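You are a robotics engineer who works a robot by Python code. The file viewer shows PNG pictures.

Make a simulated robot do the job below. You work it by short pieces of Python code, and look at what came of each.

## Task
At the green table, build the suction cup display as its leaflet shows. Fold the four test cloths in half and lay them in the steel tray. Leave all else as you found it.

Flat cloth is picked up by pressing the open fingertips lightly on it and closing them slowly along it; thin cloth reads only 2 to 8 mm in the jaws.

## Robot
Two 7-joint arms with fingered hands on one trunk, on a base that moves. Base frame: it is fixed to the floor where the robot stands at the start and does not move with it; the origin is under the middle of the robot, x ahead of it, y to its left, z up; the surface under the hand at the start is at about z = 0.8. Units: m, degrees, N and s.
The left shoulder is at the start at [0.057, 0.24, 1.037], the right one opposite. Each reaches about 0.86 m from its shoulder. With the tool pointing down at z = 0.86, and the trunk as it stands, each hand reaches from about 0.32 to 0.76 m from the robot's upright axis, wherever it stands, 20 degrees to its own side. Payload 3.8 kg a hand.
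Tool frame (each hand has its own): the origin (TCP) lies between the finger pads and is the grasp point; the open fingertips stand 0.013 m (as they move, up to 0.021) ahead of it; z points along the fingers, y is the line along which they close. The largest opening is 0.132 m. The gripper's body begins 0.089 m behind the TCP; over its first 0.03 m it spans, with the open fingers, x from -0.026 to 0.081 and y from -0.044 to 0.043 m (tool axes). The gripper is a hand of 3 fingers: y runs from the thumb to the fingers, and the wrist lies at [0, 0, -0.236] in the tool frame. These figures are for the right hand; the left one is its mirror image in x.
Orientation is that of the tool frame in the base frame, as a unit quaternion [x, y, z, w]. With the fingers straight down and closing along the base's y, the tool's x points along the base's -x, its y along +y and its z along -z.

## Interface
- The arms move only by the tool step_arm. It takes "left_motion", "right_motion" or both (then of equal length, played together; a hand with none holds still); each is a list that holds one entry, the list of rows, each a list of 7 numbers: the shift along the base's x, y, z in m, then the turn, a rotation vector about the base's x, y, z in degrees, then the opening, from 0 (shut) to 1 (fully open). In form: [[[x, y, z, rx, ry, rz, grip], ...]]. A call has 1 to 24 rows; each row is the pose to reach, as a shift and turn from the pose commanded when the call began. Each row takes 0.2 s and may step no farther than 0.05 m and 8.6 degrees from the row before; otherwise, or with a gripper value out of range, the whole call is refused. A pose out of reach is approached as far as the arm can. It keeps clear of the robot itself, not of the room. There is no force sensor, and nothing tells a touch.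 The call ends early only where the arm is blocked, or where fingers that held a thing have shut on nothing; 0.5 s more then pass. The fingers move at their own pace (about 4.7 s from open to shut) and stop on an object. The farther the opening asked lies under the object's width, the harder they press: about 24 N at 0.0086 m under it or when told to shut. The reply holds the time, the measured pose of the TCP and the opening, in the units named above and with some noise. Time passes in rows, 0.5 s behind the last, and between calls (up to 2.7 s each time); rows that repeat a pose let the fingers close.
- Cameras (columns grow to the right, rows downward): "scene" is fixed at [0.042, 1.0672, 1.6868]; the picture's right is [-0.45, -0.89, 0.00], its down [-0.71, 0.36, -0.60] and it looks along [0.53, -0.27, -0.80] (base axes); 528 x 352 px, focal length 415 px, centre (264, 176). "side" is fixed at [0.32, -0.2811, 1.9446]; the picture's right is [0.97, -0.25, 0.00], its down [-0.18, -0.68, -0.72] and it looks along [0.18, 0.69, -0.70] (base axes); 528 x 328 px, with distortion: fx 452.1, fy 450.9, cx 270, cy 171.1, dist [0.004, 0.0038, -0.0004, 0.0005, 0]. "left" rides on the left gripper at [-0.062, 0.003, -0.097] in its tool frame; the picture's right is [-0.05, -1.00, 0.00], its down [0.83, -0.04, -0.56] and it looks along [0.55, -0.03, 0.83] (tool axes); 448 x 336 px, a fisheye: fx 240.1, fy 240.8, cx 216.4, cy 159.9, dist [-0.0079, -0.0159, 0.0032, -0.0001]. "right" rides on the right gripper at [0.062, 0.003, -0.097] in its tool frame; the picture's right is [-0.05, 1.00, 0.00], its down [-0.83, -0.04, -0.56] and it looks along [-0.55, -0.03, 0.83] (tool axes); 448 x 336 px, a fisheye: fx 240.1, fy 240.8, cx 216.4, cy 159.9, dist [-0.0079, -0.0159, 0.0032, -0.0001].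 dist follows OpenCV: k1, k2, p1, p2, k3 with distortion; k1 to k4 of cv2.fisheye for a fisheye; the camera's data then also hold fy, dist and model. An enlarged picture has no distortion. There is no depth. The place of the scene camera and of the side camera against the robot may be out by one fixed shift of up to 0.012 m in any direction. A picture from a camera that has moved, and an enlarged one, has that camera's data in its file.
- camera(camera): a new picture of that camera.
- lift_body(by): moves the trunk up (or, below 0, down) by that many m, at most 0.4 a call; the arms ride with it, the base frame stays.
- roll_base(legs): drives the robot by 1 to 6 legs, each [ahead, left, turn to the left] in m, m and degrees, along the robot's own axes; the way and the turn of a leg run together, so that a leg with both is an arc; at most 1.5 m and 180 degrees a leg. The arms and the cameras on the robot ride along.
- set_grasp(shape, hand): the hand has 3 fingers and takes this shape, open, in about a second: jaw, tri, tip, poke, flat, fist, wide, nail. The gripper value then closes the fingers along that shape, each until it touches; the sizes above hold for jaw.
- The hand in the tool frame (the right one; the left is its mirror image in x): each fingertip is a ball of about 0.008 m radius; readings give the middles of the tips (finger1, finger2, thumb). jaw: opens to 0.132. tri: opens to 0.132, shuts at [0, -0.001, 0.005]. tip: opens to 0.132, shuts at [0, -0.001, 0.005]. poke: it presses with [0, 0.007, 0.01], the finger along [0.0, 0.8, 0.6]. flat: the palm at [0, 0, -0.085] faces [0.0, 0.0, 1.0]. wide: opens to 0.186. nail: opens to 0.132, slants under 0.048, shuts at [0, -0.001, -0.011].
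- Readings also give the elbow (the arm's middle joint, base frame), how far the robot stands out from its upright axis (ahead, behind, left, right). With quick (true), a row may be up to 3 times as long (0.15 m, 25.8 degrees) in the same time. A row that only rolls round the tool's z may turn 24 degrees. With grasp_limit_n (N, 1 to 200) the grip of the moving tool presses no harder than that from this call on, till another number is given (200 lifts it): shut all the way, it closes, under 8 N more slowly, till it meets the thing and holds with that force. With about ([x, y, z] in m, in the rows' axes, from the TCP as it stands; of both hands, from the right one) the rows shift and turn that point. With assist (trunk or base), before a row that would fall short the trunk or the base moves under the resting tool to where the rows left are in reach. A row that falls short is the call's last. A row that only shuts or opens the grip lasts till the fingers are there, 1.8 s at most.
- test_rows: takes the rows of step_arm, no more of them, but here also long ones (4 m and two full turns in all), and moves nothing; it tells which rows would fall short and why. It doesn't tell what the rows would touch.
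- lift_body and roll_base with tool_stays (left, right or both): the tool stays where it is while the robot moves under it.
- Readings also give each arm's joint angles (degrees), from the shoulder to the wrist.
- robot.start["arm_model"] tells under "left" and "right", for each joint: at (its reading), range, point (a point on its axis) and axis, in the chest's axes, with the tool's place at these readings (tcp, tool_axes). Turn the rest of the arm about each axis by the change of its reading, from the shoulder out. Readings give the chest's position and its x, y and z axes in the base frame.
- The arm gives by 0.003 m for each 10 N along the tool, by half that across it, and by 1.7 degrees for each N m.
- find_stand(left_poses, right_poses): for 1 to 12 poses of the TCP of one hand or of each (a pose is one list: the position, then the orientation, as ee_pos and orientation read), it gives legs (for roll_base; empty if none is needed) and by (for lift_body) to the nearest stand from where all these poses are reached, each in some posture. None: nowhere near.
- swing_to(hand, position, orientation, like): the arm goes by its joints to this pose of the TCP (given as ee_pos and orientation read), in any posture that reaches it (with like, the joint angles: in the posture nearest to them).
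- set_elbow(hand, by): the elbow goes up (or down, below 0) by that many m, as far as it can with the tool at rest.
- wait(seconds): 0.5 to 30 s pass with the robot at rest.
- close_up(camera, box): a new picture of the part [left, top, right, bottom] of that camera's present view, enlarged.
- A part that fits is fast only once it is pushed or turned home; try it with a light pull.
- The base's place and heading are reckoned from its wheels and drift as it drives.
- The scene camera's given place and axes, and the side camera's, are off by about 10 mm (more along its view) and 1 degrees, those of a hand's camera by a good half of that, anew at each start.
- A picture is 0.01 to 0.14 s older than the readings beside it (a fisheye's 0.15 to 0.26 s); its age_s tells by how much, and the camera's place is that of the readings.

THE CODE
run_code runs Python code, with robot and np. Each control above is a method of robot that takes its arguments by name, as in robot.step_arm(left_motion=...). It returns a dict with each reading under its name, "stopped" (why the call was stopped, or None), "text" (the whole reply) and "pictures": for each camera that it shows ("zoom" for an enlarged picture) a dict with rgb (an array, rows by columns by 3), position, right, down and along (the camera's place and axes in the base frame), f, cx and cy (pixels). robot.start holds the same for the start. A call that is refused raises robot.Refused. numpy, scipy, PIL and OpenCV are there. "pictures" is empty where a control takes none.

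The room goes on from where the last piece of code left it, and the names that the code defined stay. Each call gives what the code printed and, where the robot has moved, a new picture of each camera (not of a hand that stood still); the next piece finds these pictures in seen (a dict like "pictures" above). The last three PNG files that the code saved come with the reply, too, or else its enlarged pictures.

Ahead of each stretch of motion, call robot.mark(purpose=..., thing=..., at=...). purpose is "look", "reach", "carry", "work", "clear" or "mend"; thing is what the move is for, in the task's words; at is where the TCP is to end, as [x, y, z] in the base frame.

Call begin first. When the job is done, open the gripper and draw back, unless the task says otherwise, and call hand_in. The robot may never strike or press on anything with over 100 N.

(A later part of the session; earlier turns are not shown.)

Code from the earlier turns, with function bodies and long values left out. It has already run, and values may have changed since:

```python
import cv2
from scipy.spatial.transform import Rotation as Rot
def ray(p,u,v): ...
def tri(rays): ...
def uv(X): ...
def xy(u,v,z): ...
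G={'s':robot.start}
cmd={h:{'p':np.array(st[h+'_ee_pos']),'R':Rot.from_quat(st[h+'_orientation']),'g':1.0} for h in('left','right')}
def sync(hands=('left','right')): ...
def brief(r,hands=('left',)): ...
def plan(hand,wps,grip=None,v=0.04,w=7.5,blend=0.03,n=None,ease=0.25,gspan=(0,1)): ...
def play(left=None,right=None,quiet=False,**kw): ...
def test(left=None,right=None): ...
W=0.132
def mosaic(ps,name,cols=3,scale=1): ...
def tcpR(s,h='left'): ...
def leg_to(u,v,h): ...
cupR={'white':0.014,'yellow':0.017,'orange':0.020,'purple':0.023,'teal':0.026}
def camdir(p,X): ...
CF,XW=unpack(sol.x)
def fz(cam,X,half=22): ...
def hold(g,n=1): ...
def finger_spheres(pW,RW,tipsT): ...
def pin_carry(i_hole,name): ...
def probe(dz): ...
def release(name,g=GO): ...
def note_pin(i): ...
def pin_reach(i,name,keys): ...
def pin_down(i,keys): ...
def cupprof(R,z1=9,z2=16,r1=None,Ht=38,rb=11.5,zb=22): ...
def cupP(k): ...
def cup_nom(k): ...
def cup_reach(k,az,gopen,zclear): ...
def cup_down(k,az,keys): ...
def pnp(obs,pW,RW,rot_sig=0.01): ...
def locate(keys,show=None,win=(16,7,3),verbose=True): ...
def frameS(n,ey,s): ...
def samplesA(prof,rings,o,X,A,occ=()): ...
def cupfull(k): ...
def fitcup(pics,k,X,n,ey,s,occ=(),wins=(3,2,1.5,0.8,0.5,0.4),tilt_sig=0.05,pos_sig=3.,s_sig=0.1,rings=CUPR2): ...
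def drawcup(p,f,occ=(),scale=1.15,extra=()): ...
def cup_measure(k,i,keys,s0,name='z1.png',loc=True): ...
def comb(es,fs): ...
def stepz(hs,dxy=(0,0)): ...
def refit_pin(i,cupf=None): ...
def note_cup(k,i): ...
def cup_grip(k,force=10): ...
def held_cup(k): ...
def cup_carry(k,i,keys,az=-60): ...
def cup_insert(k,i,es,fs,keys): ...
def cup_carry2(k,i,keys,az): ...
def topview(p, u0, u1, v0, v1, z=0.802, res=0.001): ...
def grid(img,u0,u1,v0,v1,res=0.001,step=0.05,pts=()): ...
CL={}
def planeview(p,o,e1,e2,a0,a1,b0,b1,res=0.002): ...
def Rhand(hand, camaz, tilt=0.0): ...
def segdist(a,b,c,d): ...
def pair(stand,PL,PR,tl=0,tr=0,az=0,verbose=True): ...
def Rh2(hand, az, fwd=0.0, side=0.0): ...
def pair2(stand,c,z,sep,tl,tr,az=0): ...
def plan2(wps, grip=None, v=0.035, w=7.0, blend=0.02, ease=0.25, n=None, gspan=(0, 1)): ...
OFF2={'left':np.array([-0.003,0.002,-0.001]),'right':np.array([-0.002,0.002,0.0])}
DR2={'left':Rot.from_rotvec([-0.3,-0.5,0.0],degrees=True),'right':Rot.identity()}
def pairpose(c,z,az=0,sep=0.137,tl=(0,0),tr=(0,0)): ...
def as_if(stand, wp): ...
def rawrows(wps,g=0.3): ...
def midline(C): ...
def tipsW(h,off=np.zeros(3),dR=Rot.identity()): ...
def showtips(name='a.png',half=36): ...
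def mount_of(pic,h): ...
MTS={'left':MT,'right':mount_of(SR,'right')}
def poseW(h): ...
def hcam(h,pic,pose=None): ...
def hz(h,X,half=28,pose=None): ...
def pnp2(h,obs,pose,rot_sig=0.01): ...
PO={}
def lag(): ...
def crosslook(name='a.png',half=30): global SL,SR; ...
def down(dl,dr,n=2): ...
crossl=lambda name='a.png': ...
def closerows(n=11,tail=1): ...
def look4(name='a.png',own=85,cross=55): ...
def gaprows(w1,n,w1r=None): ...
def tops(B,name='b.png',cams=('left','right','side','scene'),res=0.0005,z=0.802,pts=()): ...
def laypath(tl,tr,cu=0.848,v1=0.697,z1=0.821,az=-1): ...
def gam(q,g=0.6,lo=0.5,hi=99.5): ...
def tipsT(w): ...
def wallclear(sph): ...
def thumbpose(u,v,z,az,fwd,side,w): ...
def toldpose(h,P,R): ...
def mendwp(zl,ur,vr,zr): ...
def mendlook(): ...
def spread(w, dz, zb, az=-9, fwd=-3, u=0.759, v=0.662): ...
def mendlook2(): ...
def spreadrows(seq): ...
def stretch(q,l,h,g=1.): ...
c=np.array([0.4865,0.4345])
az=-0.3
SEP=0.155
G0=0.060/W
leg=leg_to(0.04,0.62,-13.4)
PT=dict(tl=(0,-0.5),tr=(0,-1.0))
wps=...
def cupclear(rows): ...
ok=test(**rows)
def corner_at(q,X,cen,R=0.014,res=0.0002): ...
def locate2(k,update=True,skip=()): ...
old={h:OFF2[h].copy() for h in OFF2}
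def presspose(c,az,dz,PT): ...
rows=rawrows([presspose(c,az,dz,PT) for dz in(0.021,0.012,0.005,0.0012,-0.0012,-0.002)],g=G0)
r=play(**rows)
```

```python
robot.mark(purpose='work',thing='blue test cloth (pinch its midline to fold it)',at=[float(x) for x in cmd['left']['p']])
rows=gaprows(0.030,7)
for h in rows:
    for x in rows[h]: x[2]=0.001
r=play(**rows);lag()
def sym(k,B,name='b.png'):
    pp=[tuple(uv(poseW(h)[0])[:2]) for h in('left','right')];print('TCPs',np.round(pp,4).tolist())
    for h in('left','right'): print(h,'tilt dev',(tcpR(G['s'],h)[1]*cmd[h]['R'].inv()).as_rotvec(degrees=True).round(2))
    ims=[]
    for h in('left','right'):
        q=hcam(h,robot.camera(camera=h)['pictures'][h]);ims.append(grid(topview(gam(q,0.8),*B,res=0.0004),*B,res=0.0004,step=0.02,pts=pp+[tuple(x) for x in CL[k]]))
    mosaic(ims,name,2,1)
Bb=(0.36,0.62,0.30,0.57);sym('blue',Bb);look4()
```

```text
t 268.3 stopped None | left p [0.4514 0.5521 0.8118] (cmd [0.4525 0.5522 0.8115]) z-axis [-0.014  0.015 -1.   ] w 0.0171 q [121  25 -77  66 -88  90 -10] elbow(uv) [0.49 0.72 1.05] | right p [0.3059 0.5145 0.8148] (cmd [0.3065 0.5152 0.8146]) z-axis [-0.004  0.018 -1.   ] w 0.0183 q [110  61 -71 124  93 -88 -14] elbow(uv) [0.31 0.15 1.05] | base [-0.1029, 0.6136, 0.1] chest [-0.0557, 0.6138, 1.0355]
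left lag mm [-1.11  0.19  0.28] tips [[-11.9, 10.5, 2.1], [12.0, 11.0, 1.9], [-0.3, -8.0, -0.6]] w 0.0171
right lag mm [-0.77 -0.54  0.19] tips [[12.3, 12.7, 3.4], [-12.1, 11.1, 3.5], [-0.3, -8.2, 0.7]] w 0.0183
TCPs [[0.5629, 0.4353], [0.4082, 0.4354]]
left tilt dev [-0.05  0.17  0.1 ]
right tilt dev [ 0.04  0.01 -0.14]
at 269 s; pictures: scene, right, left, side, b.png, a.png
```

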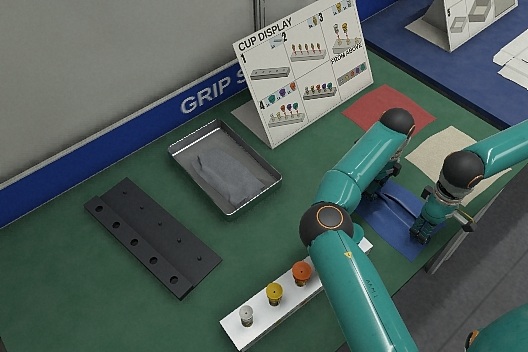

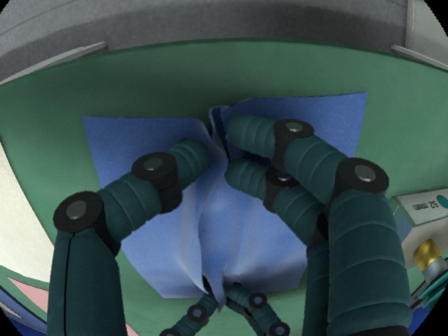

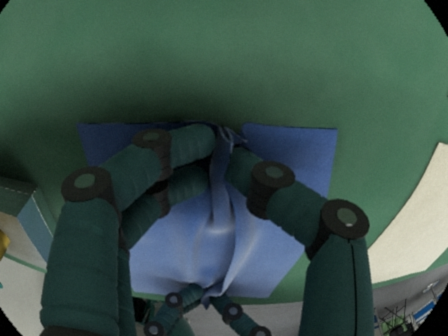

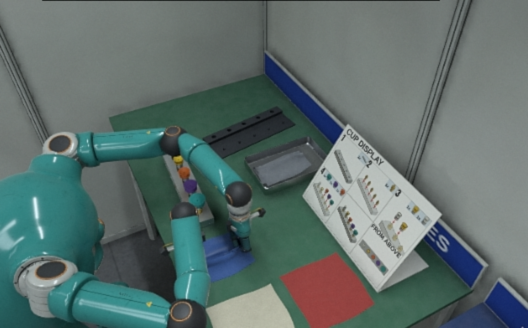

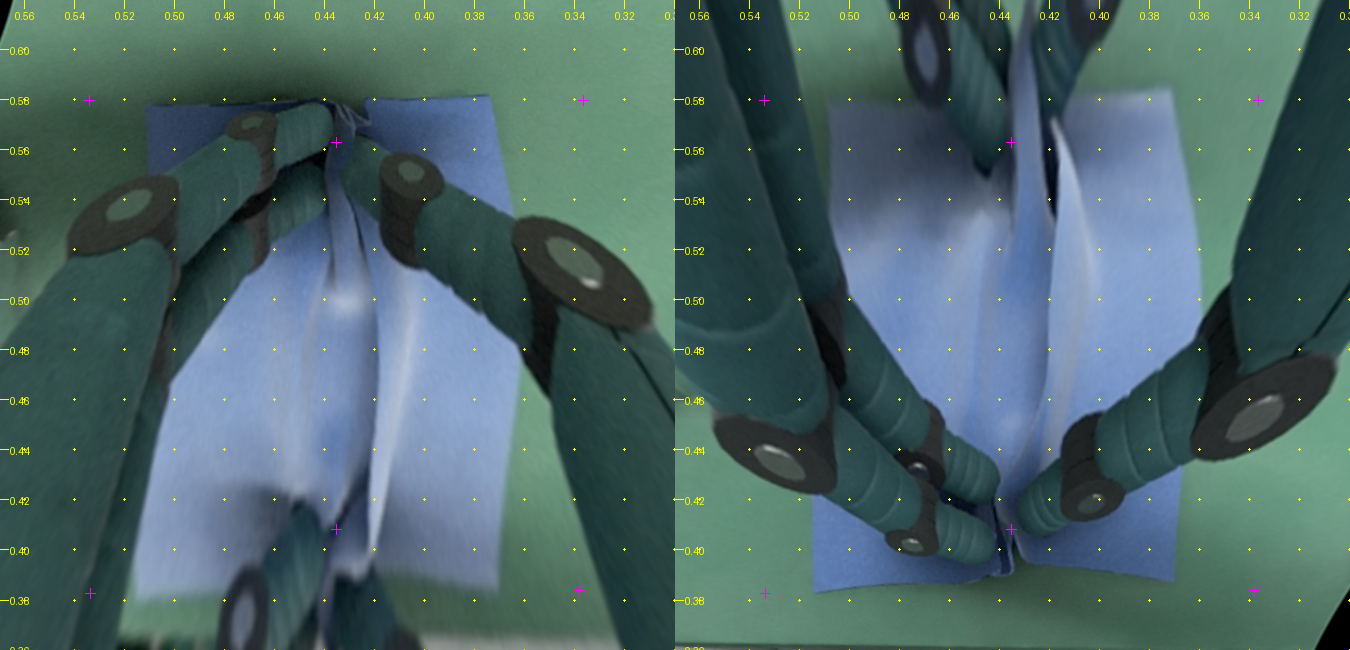

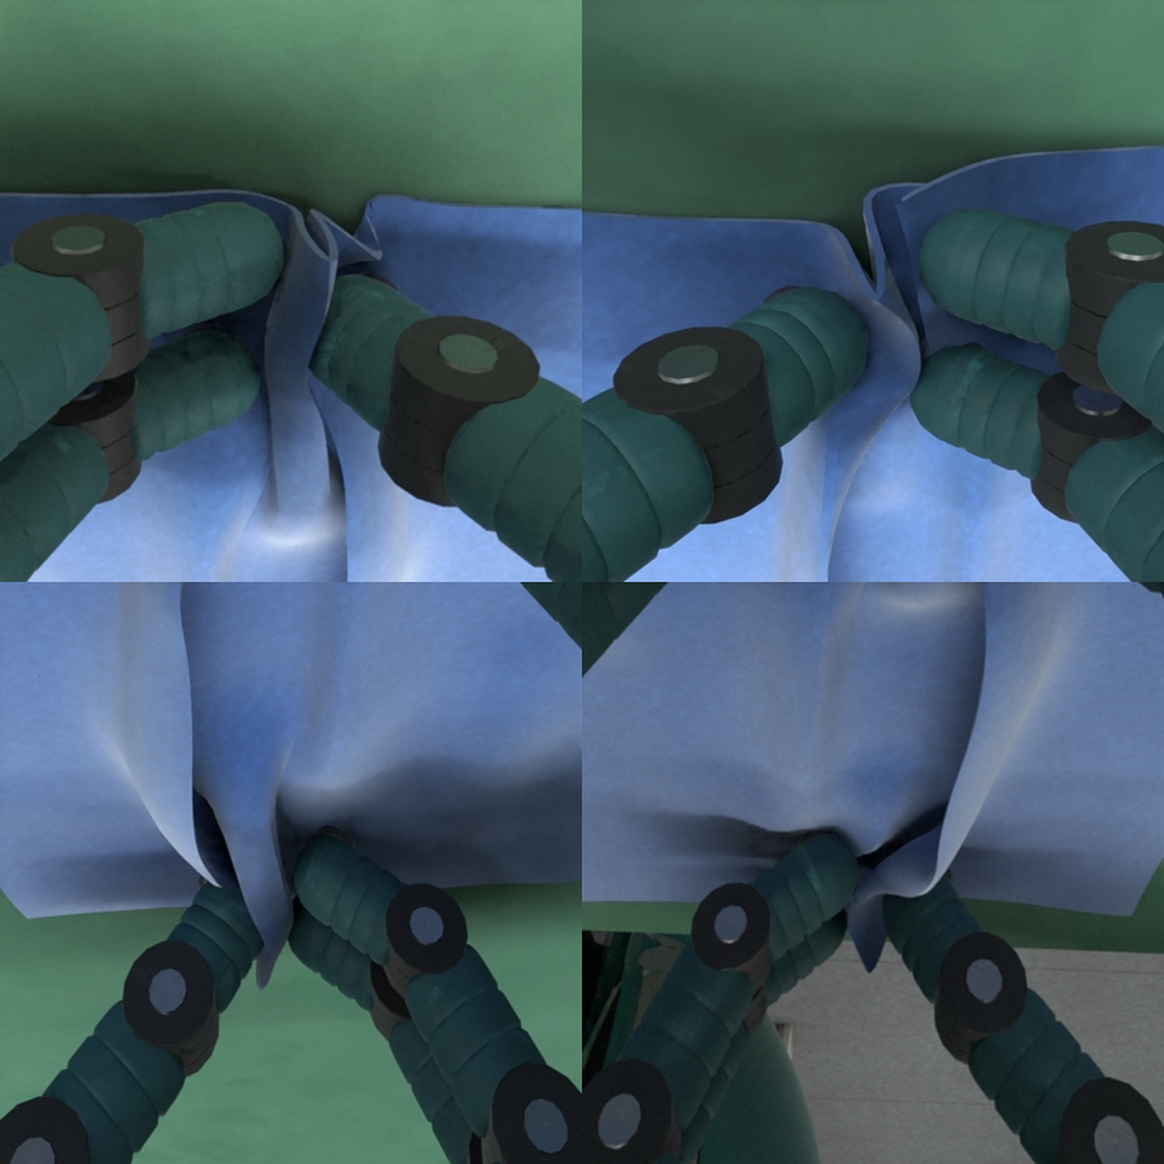

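```python
rows=gaprows(0.004,5)
for h in rows:
    for x in rows[h]: x[2]=-0.0005
r=play(**rows);lag();sym('blue',Bb);look4()
```

```text
t 271.2 stopped None | left p [0.4513 0.5522 0.8127] (cmd [0.4525 0.5522 0.811 ]) z-axis [-0.012  0.015 -1.   ] w 0.0087 q [121  25 -77  66 -88  90 -10] elbow(uv) [0.49 0.72 1.05] | right p [0.3056 0.5154 0.8155] (cmd [0.3065 0.5152 0.8141]) z-axis [-0.004  0.02  -1.   ] w 0.0070 q [110  61 -71 124  93 -88 -14] elbow(uv) [0.31 0.15 1.05] | base [-0.1029, 0.6136, 0.1] chest [-0.0559, 0.6139, 1.0356]
left lag mm [-1.19  0.31  1.68] tips [[-12.3, 8.6, 3.0], [11.6, 7.8, 2.1], [0.1, -4.8, 0.7]] w 0.0087
right lag mm [-0.86  0.41  1.39] tips [[11.4, 7.7, 2.7], [-11.7, 7.7, 2.4], [0.9, -5.8, 1.3]] w 0.007
TCPs [[0.5628, 0.4354], [0.4082, 0.4363]]
left tilt dev [-0.04  0.06  0.1 ]
right tilt dev [ 0.15  0.02 -0.14]
at 273 s; pictures: scene, right, left, side, b.png, a.png
```

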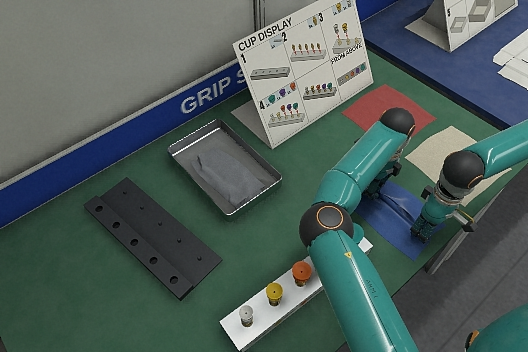

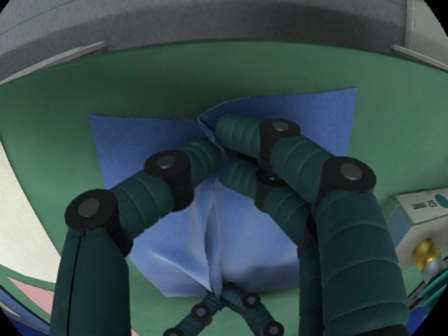

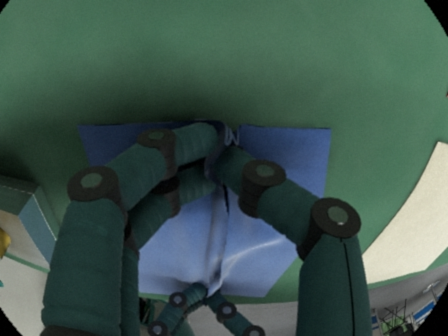

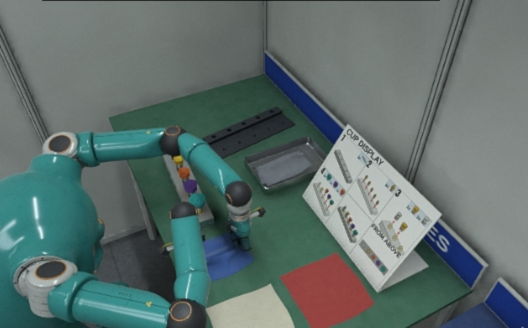

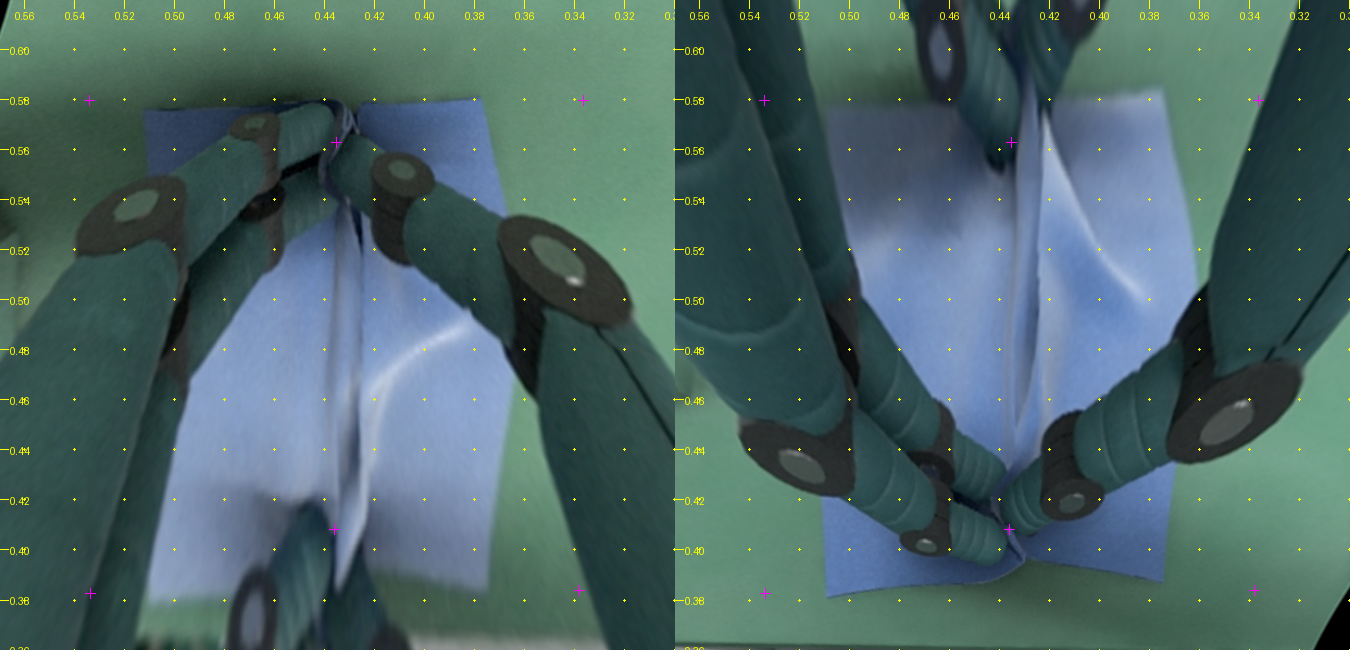

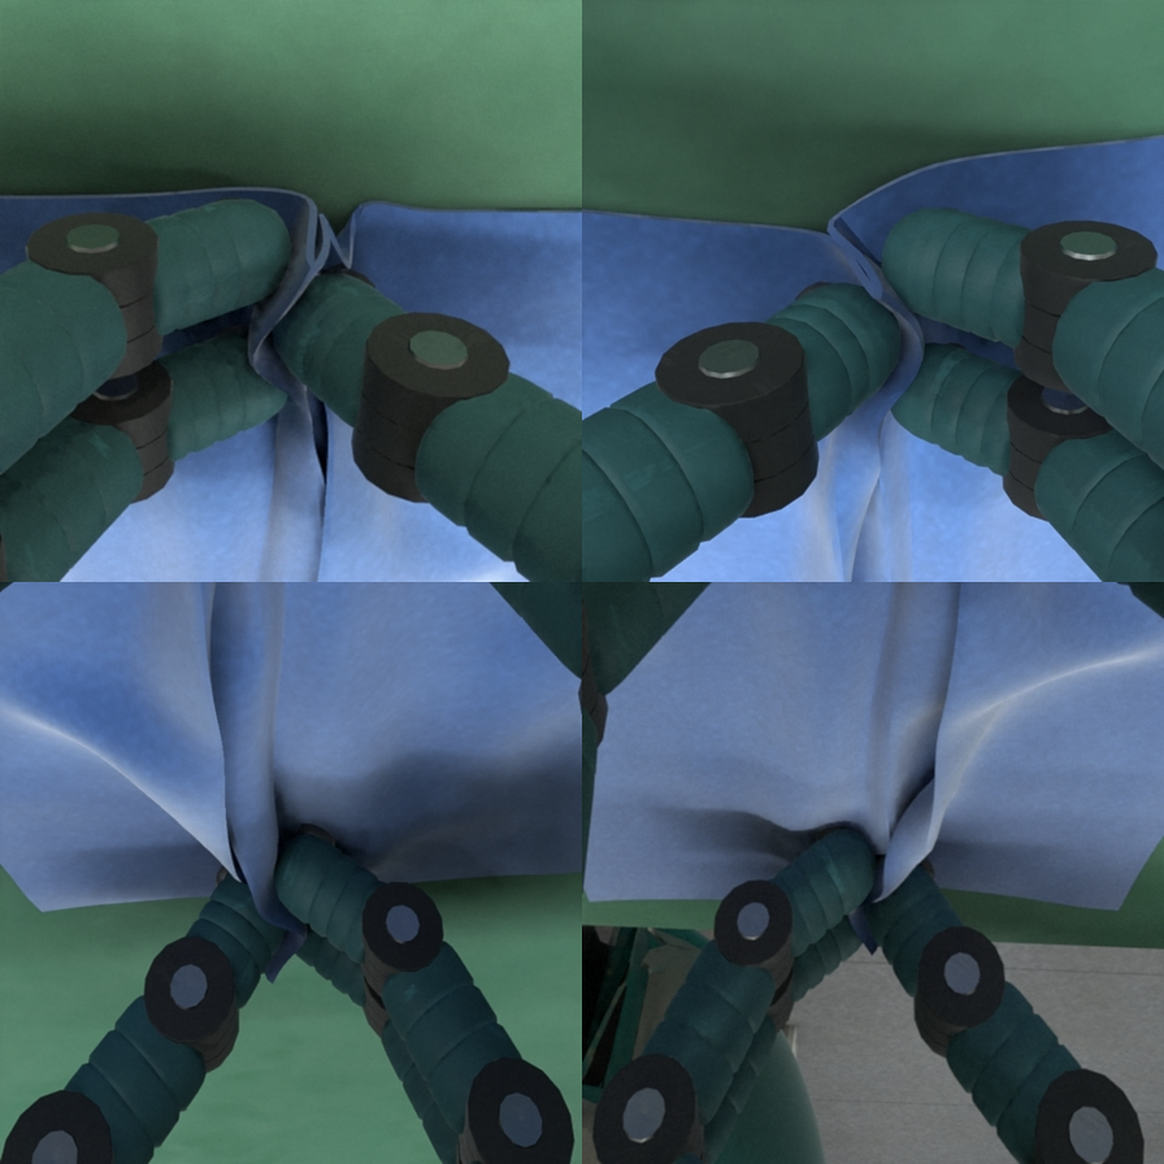

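```python
wps=[pairpose(c,0.86,az,SEP,**PT),pairpose(c+[0.01,0.002],0.922,az,SEP,tl=(1,3),tr=(1.5,-3))]
rows=plan2(wps,v=0.015,ease=0.3)
print(len(rows['left']),test(**rows))
robot.mark(purpose='work',thing='blue test cloth (lift by its midline so it folds in half)',at=[float(x) for x in wps[-1][0]])
r=play(**rows);lag();look4(own=110,cross=80)
mosaic([fz('side',xy(0.5,0.435,0.87),60),fz('scene',xy(0.5,0.435,0.87),60)],'b.png',2,1.4)
```

```text
11 True
t 275.4 stopped None | left p [0.4616 0.5568 0.9221] (cmd [0.4618 0.5564 0.9219]) z-axis [ 0.021 -0.042 -0.999] w 0.0023 q [129  29 -71  65 -83  97 -12] elbow(uv) [0.49 0.73 1.11] | right p [0.3152 0.519  0.9245] (cmd [0.3158 0.5194 0.9238]) z-axis [ 0.014  0.058 -0.998] w 0.0032 q [121  64 -63 120 107 -95 -17] elbow(uv) [0.31 0.15 1.11] | base [-0.1029, 0.6136, 0.1] chest [-0.0556, 0.6138, 1.035]
left lag mm [-0.11  0.42  0.24] tips [[-12.1, 7.1, 6.1], [11.4, 9.4, 5.4], [-0.6, -9.3, 3.0]] w 0.0023
right lag mm [-0.68 -0.3   0.65] tips [[11.7, 10.5, 4.8], [-12.4, 10.8, 6.0], [0.0, -10.8, 4.1]] w 0.0032
at 276 s; pictures: scene, right, left, side, a.png, b.png
```

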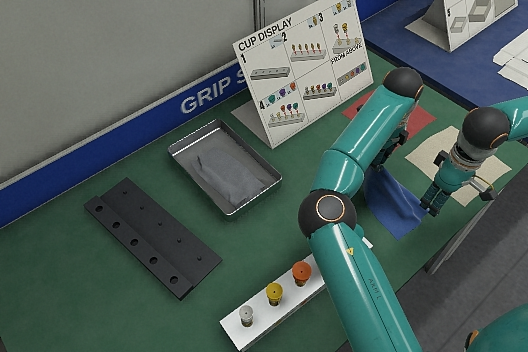

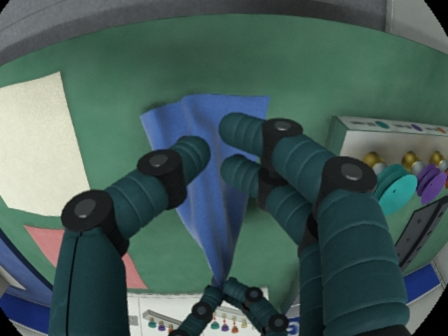

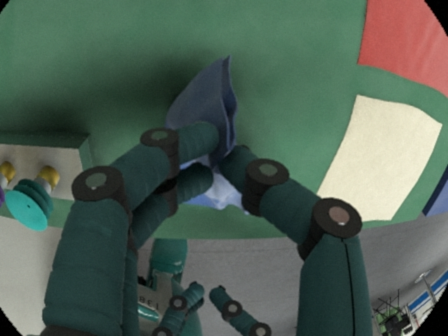

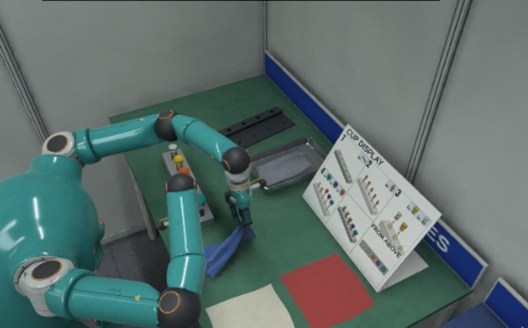

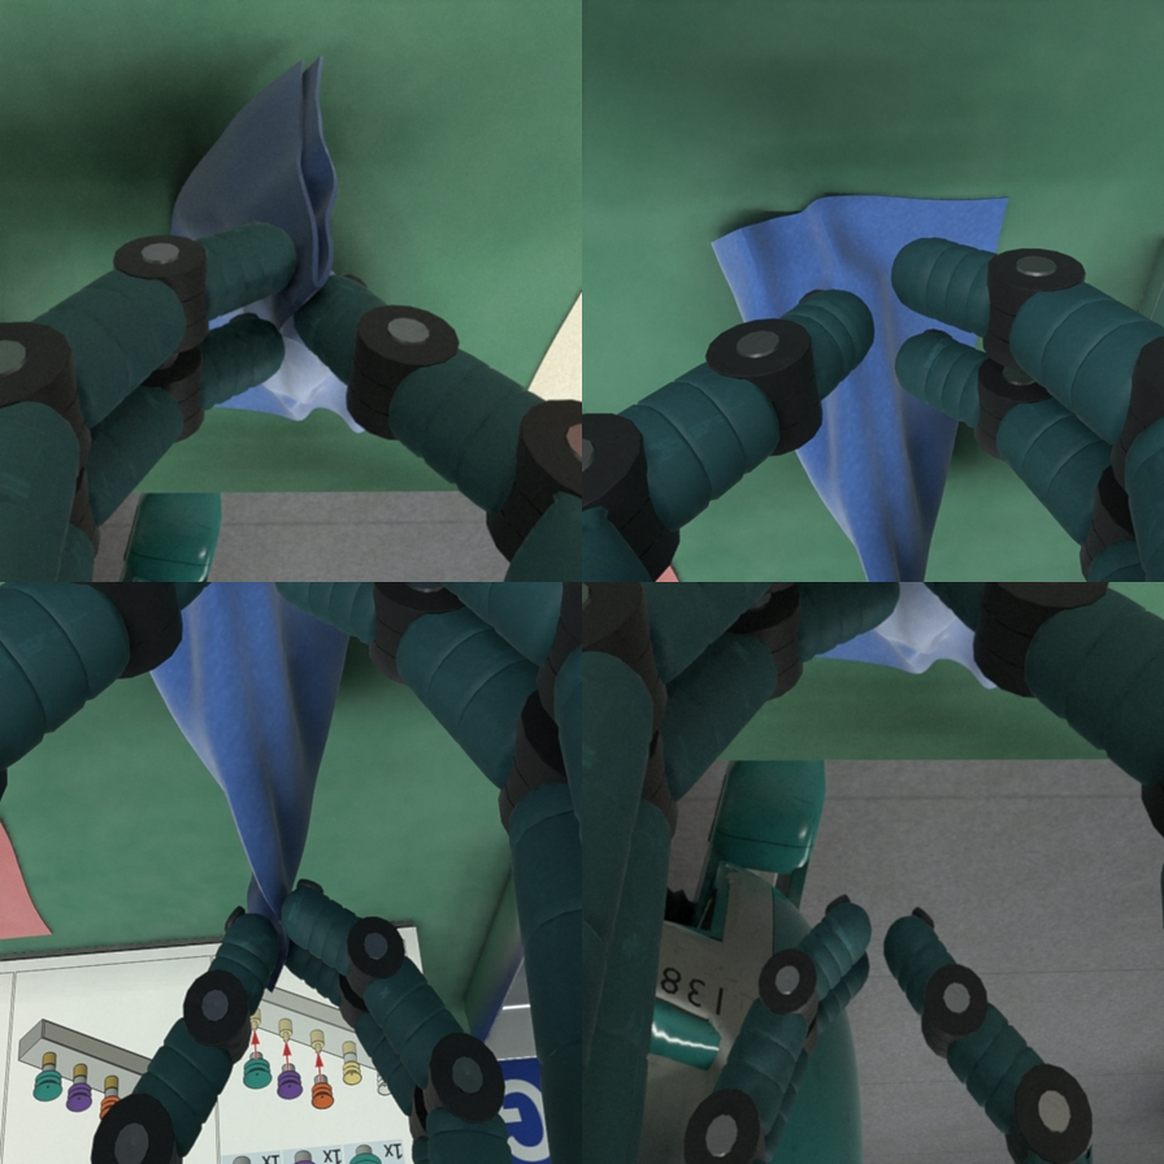

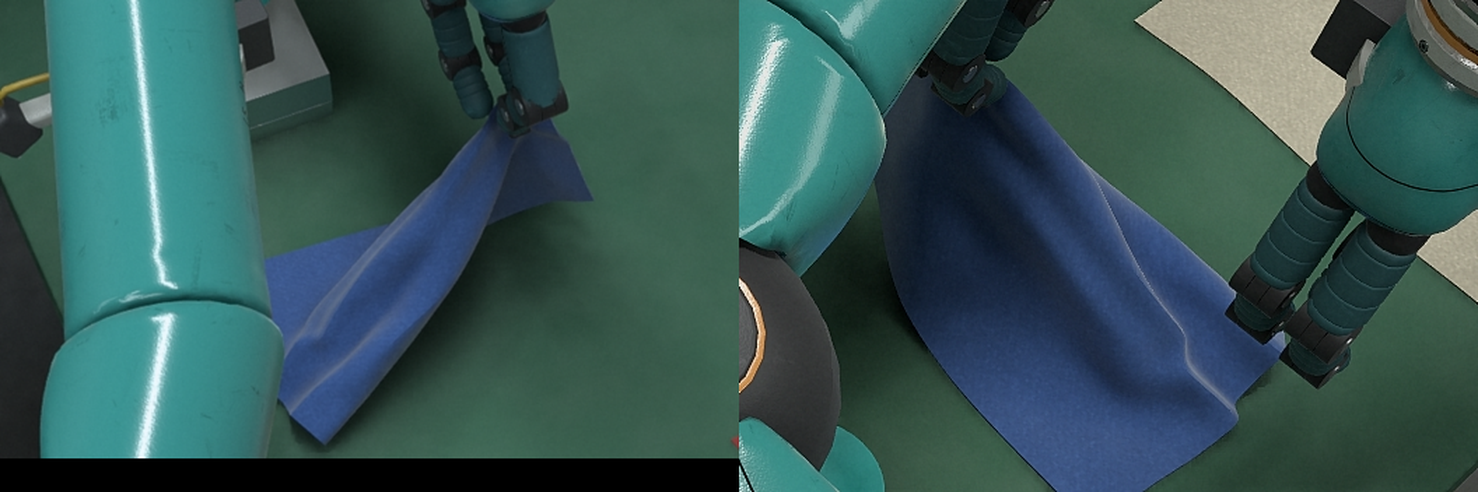

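```python
B=(0.38,0.62,0.32,0.55)
qs=[hz('right',xy(0.47,0.43,0.81),130),fz('scene',xy(0.48,0.435,0.82),60),fz('side',xy(0.48,0.435,0.82),55)]
mosaic([grid(topview(gam(q,0.8),*B,res=0.00045),*B,res=0.00045,step=0.02) for q in qs],'b.png',3,1)
mosaic([gam(hz('right',xy(0.44,0.435,0.805),80),0.9),gam(hz('left',xy(0.42,0.43,0.805),45),0.9),gam(fz('scene',xy(0.43,0.435,0.81),45),0.8)],'a.png',3,1.1)
```

```text
at 276 s; pictures: b.png, a.png
```

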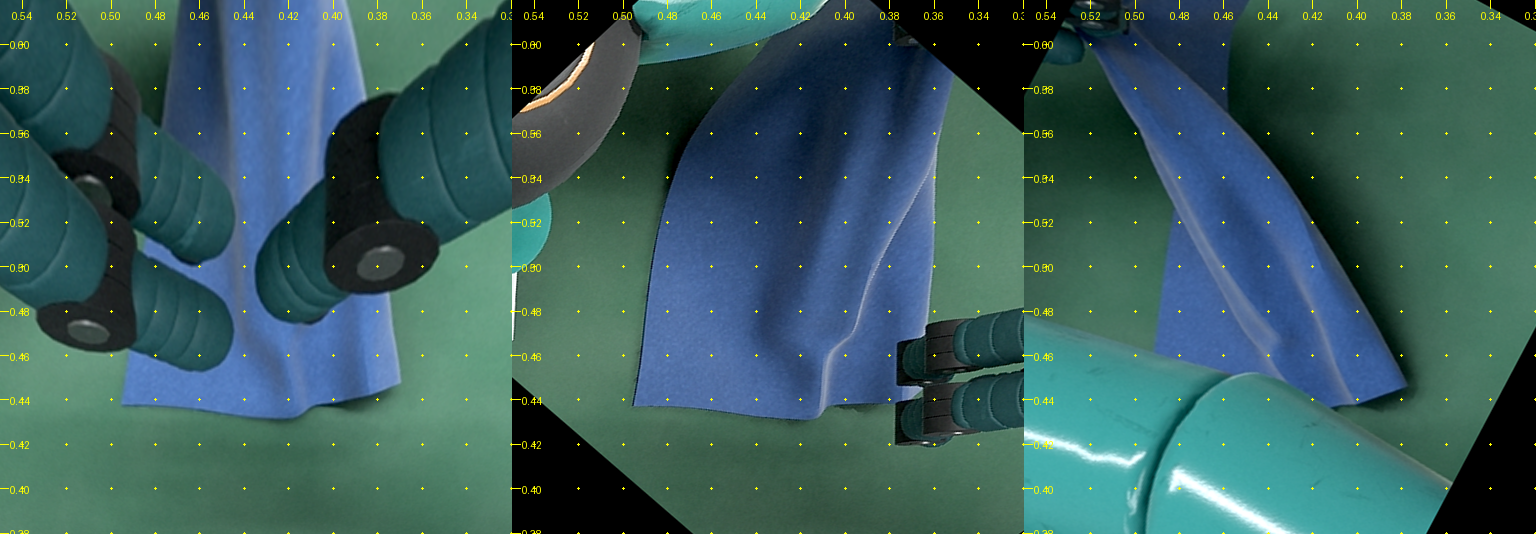

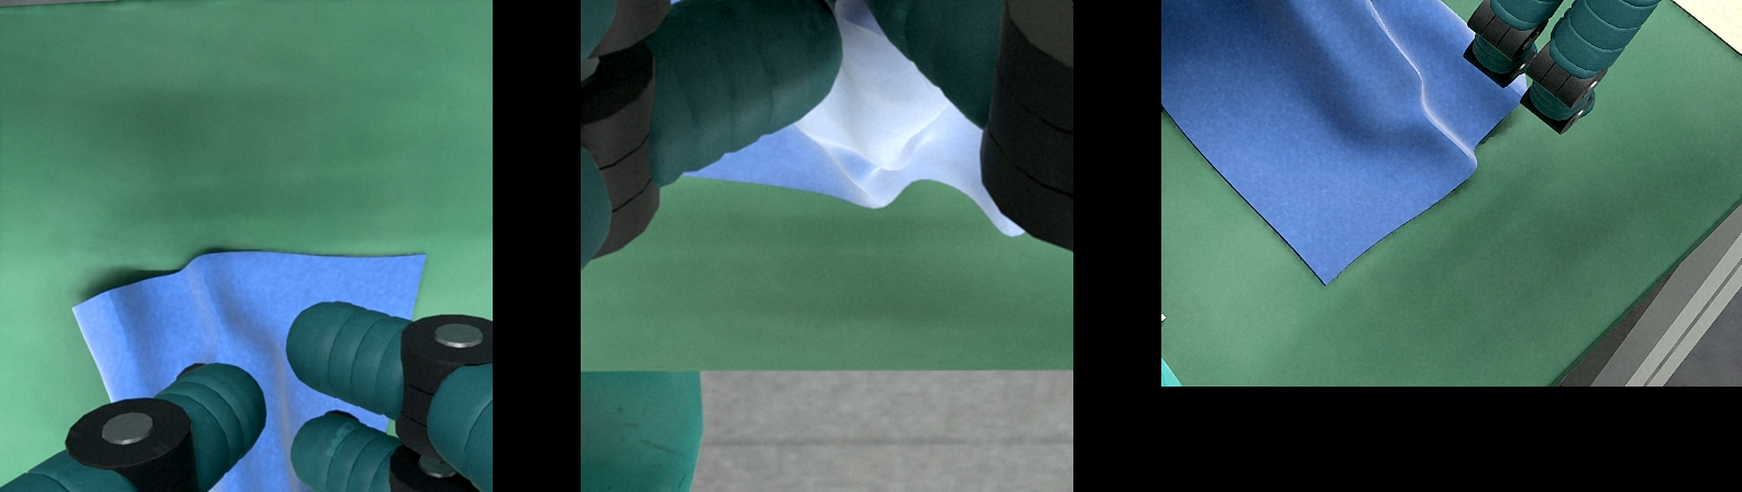

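```python
pT,RT_=toldpose('left',xy(0.565,0.44,1.045),Rh2('left',az,3,10))
cmd['left']['g']=0.
up=plan('left',[(pT,RT_)],v=0.016,ease=0.3)
robot.mark(purpose='mend',thing='blue test cloth (lift it free after one end slipped)',at=[float(x) for x in pT])
print(test(left=hold(0.,1)+up))
r=play(left=hold(0.,1));lag();look4(own=90,cross=60)
```

```text
True
t 276.6 stopped None | left p [0.4614 0.5563 0.9219] (cmd [0.4618 0.5564 0.9219]) z-axis [ 0.021 -0.04  -0.999] w 0.0003 q [129  29 -71  65 -83  97 -12] elbow(uv) [0.49 0.73 1.11] | base [-0.1029, 0.6136, 0.1] chest [-0.0556, 0.6136, 1.035]
left lag mm [-0.42 -0.02  0.04] tips [[-11.7, 6.5, 4.7], [11.4, -2.3, -0.1], [0.5, -3.6, 1.7]] w 0.0003
right lag mm [-0.83 -0.47  0.35] tips [[11.7, 10.5, 4.8], [-12.4, 10.8, 6.0], [0.0, -10.8, 4.1]] w 0.0032
at 277 s; pictures: scene, side, a.png
```

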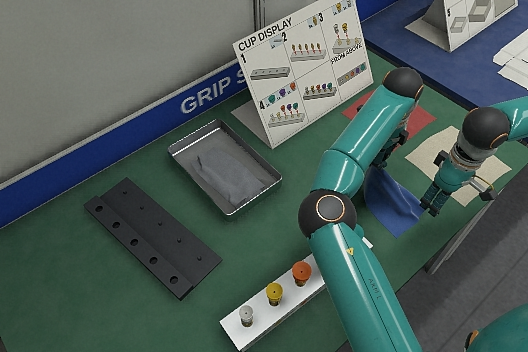

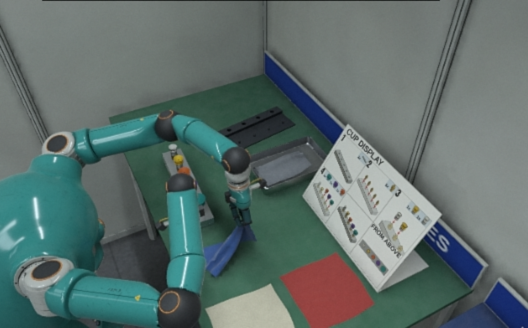

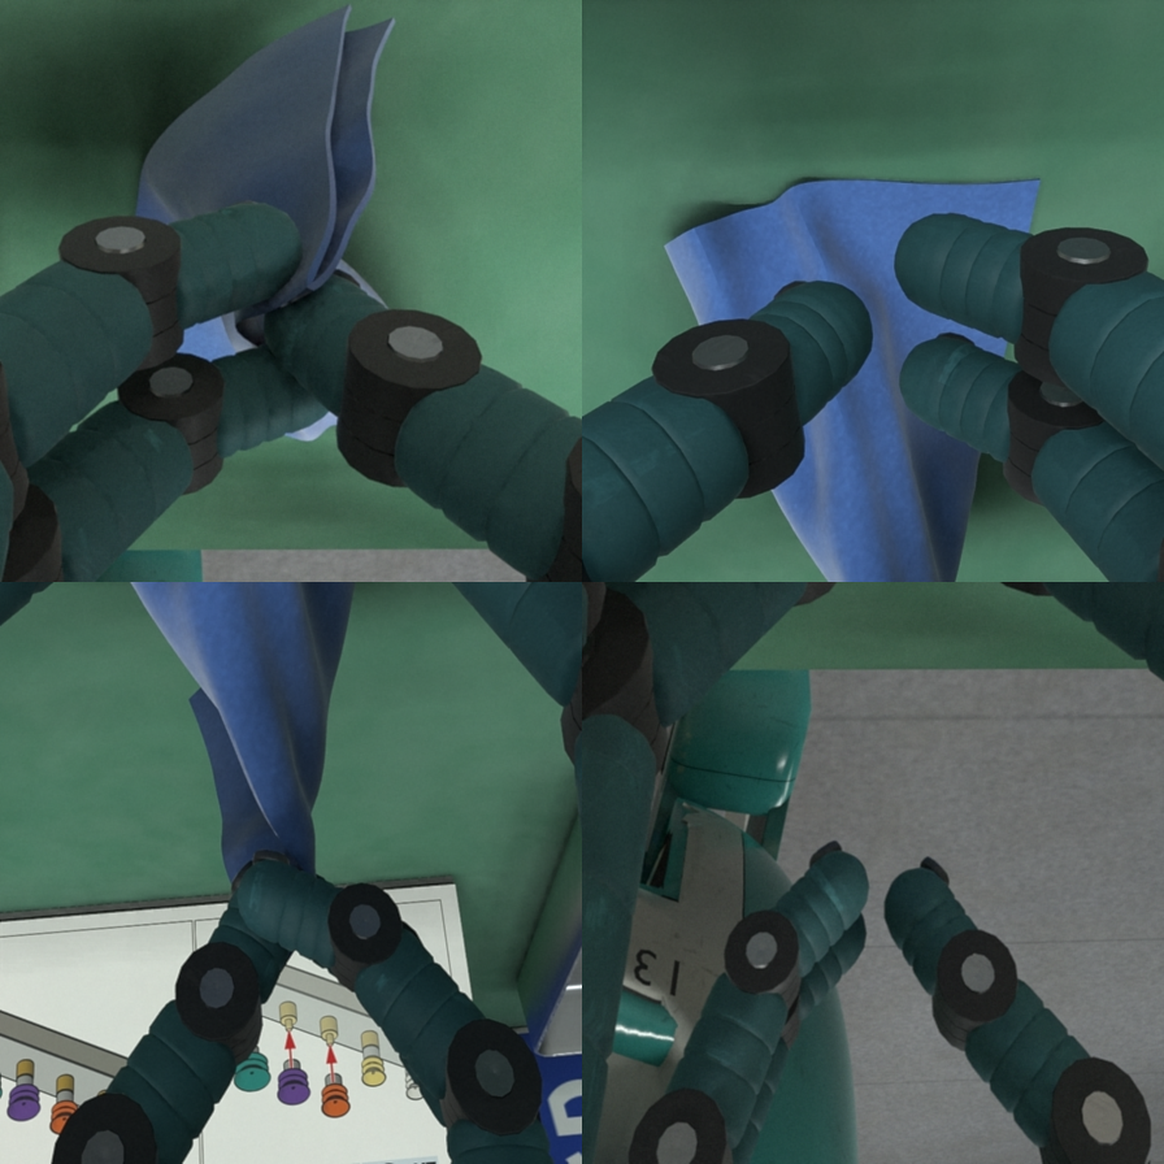

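```python
r=play(left=up);lag()
X=xy(0.56,0.44,0.94)
mosaic([fz('side',X,75),fz('scene',X,85)],'b.png',2,1.4)
mosaic([gam(hz('left',X,130),0.8),gam(hz('right',xy(0.56,0.44,0.90),130),0.8)],'a.png',2,1.5)
```

```text
t 282.7 stopped None | left p [0.4521 0.5576 1.0449] (cmd [0.4524 0.5572 1.0449]) z-axis [ 0.083 -0.147 -0.986] w 0.0000 q [138  32 -65  63 -79 102 -12] elbow(uv) [0.48 0.74 1.16] | base [-0.1029, 0.6136, 0.1] chest [-0.0556, 0.6136, 1.035]
left lag mm [-0.16  0.48 -0.02] tips [[-11.7, 6.5, 4.7], [11.4, -2.3, -0.1], [0.5, -3.6, 1.7]] w 0.0
right lag mm [-0.83 -0.47  0.35] tips [[11.7, 10.5, 4.8], [-12.4, 10.8, 6.0], [0.0, -10.8, 4.1]] w 0.0032
at 284 s; pictures: scene, left, side, b.png, a.png
```

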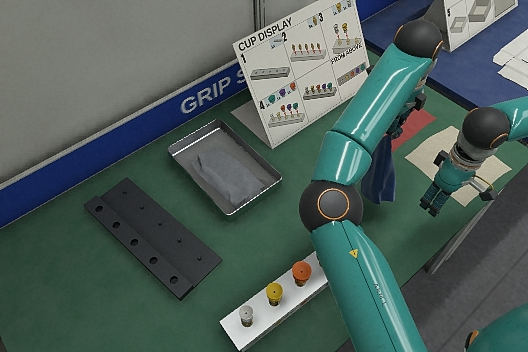

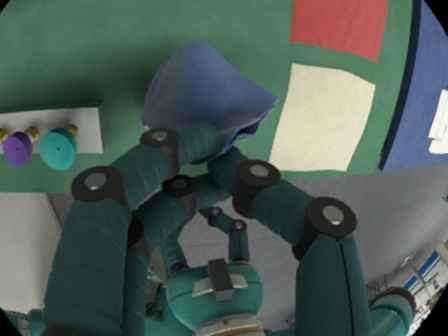

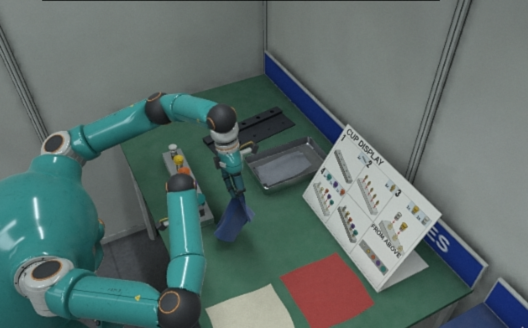

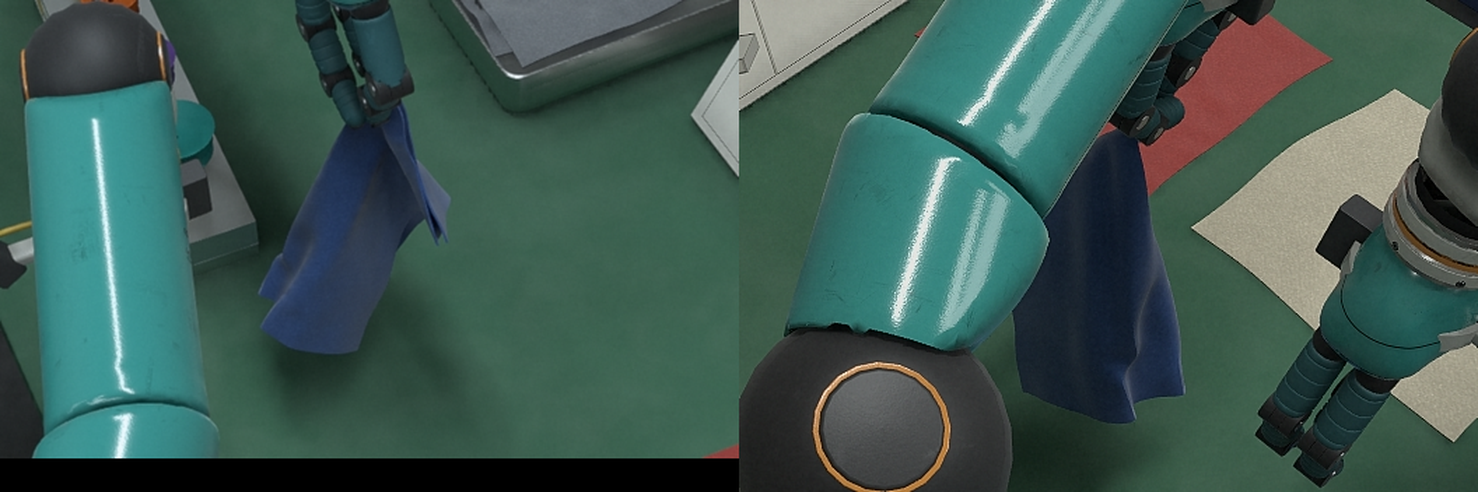

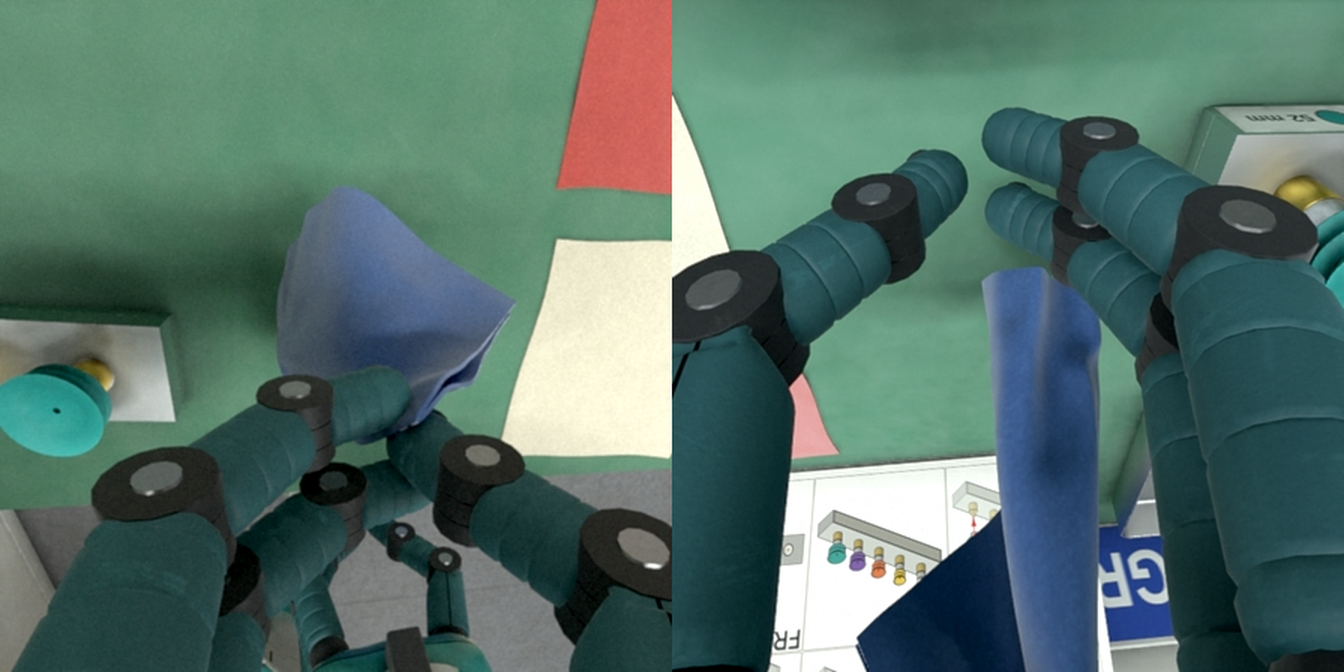

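```python
X=xy(0.55,0.445,0.855)
qa=fz('side',X,30);qb=fz('scene',X,38);qc=hz('right',xy(0.55,0.44,0.865),55);qd=hz('left',xy(0.57,0.44,0.88),60)
QQ=[qa,qb,qc,qd]
mosaic([gam(q,0.75) for q in QQ],'a.png',2,1.5)
print([q['rgb'].shape for q in QQ])
```

```text
[(328, 528, 3), (352, 528, 3), (448, 448, 3), (448, 448, 3)]
at 287 s; pictures: a.png
```

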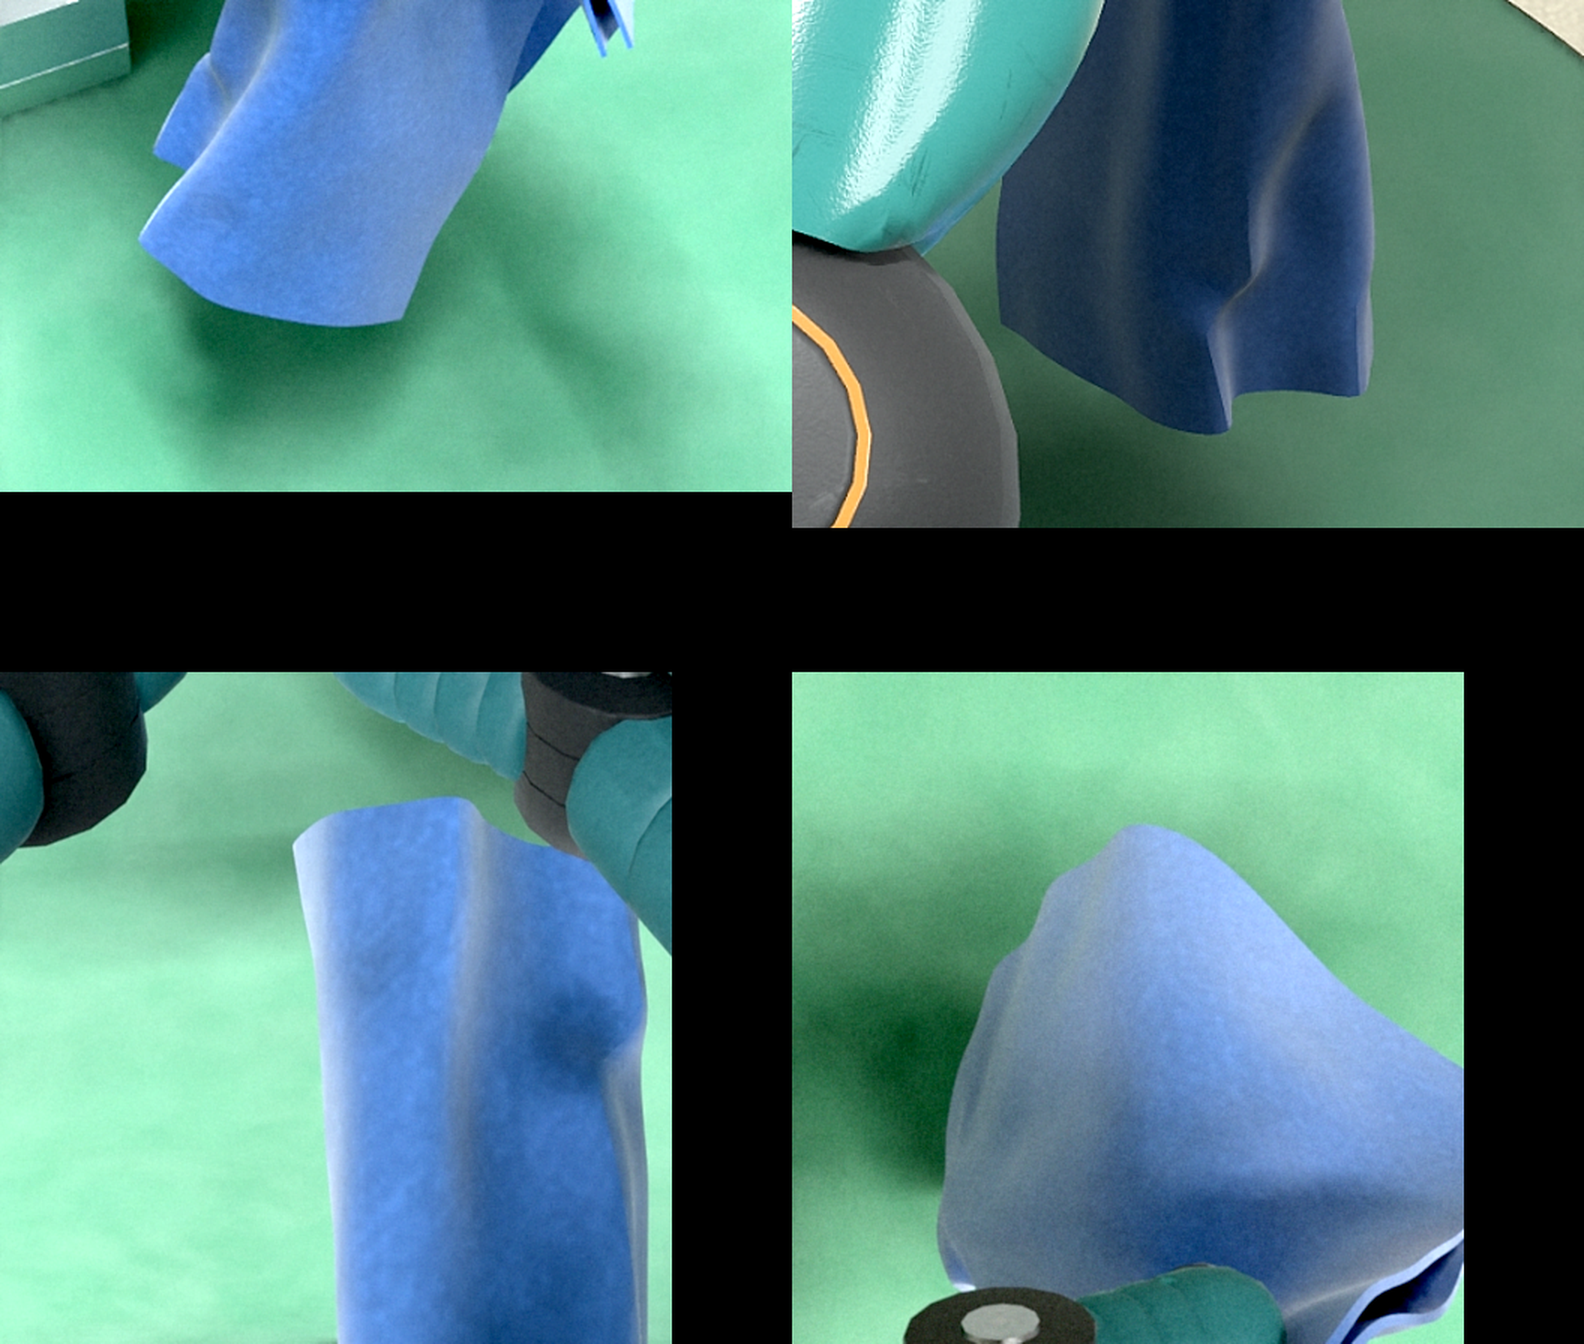

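```python
org=[(0,0),(792,0),(0,672),(792,672)]
def R_(i,x,y): return ray(QQ[i],(x-org[i][0])/1.5,(y-org[i][1])/1.5)
def T_(*a):
    X,e=tri([R_(*t) for t in a]);return uv(X).round(4),np.round(np.array(e)*1000,1)
print('-v ridge',T_((0,139,238),(1,1368,388),(2,294,846)))
print('+v ridge',T_((0,153,152),(1,1230,430),(2,465,797)))
print('corners',T_((0,403,320),(1,1001,322)))
for z in(0.82,0.83,0.84,0.85):
    o,d=R_(0,403,320);a=o+d*(z-o[2])/d[2];o,d=R_(1,1001,322);b=o+d*(z-o[2])/d[2];print(z,uv(a).round(4),uv(b).round(4))
print('left TCP',uv(poseW('left')[0]).round(4))
X=xy(0.585,0.41,0.97)
qa2=fz('side',X,26);qc2=hz('right',X,50);qd2=hz('left',X,80)
mosaic([gam(q,0.75) for q in(qa2,qc2,qd2)],'a.png',3,1.1)
```

```text
-v ridge (array([0.4946, 0.448 , 0.8811]), array([ 6.2,  9.3, 12.7]))
+v ridge (array([0.5089, 0.4755, 0.8673]), array([ 9. ,  5.6, 12.1]))
corners (array([0.5693, 0.4618, 0.8081]), array([13.6, 13.6]))
0.82 [0.552  0.4498 0.82  ] [0.5796 0.4676 0.82  ]
0.83 [0.5493 0.4428 0.83  ] [0.5762 0.474  0.83  ]
0.84 [0.5466 0.4358 0.84  ] [0.5728 0.4805 0.84  ]
0.85 [0.5439 0.4287 0.85  ] [0.5693 0.487  0.85  ]
left TCP [0.5648 0.4405 1.045 ]
at 287 s; pictures: a.png
```

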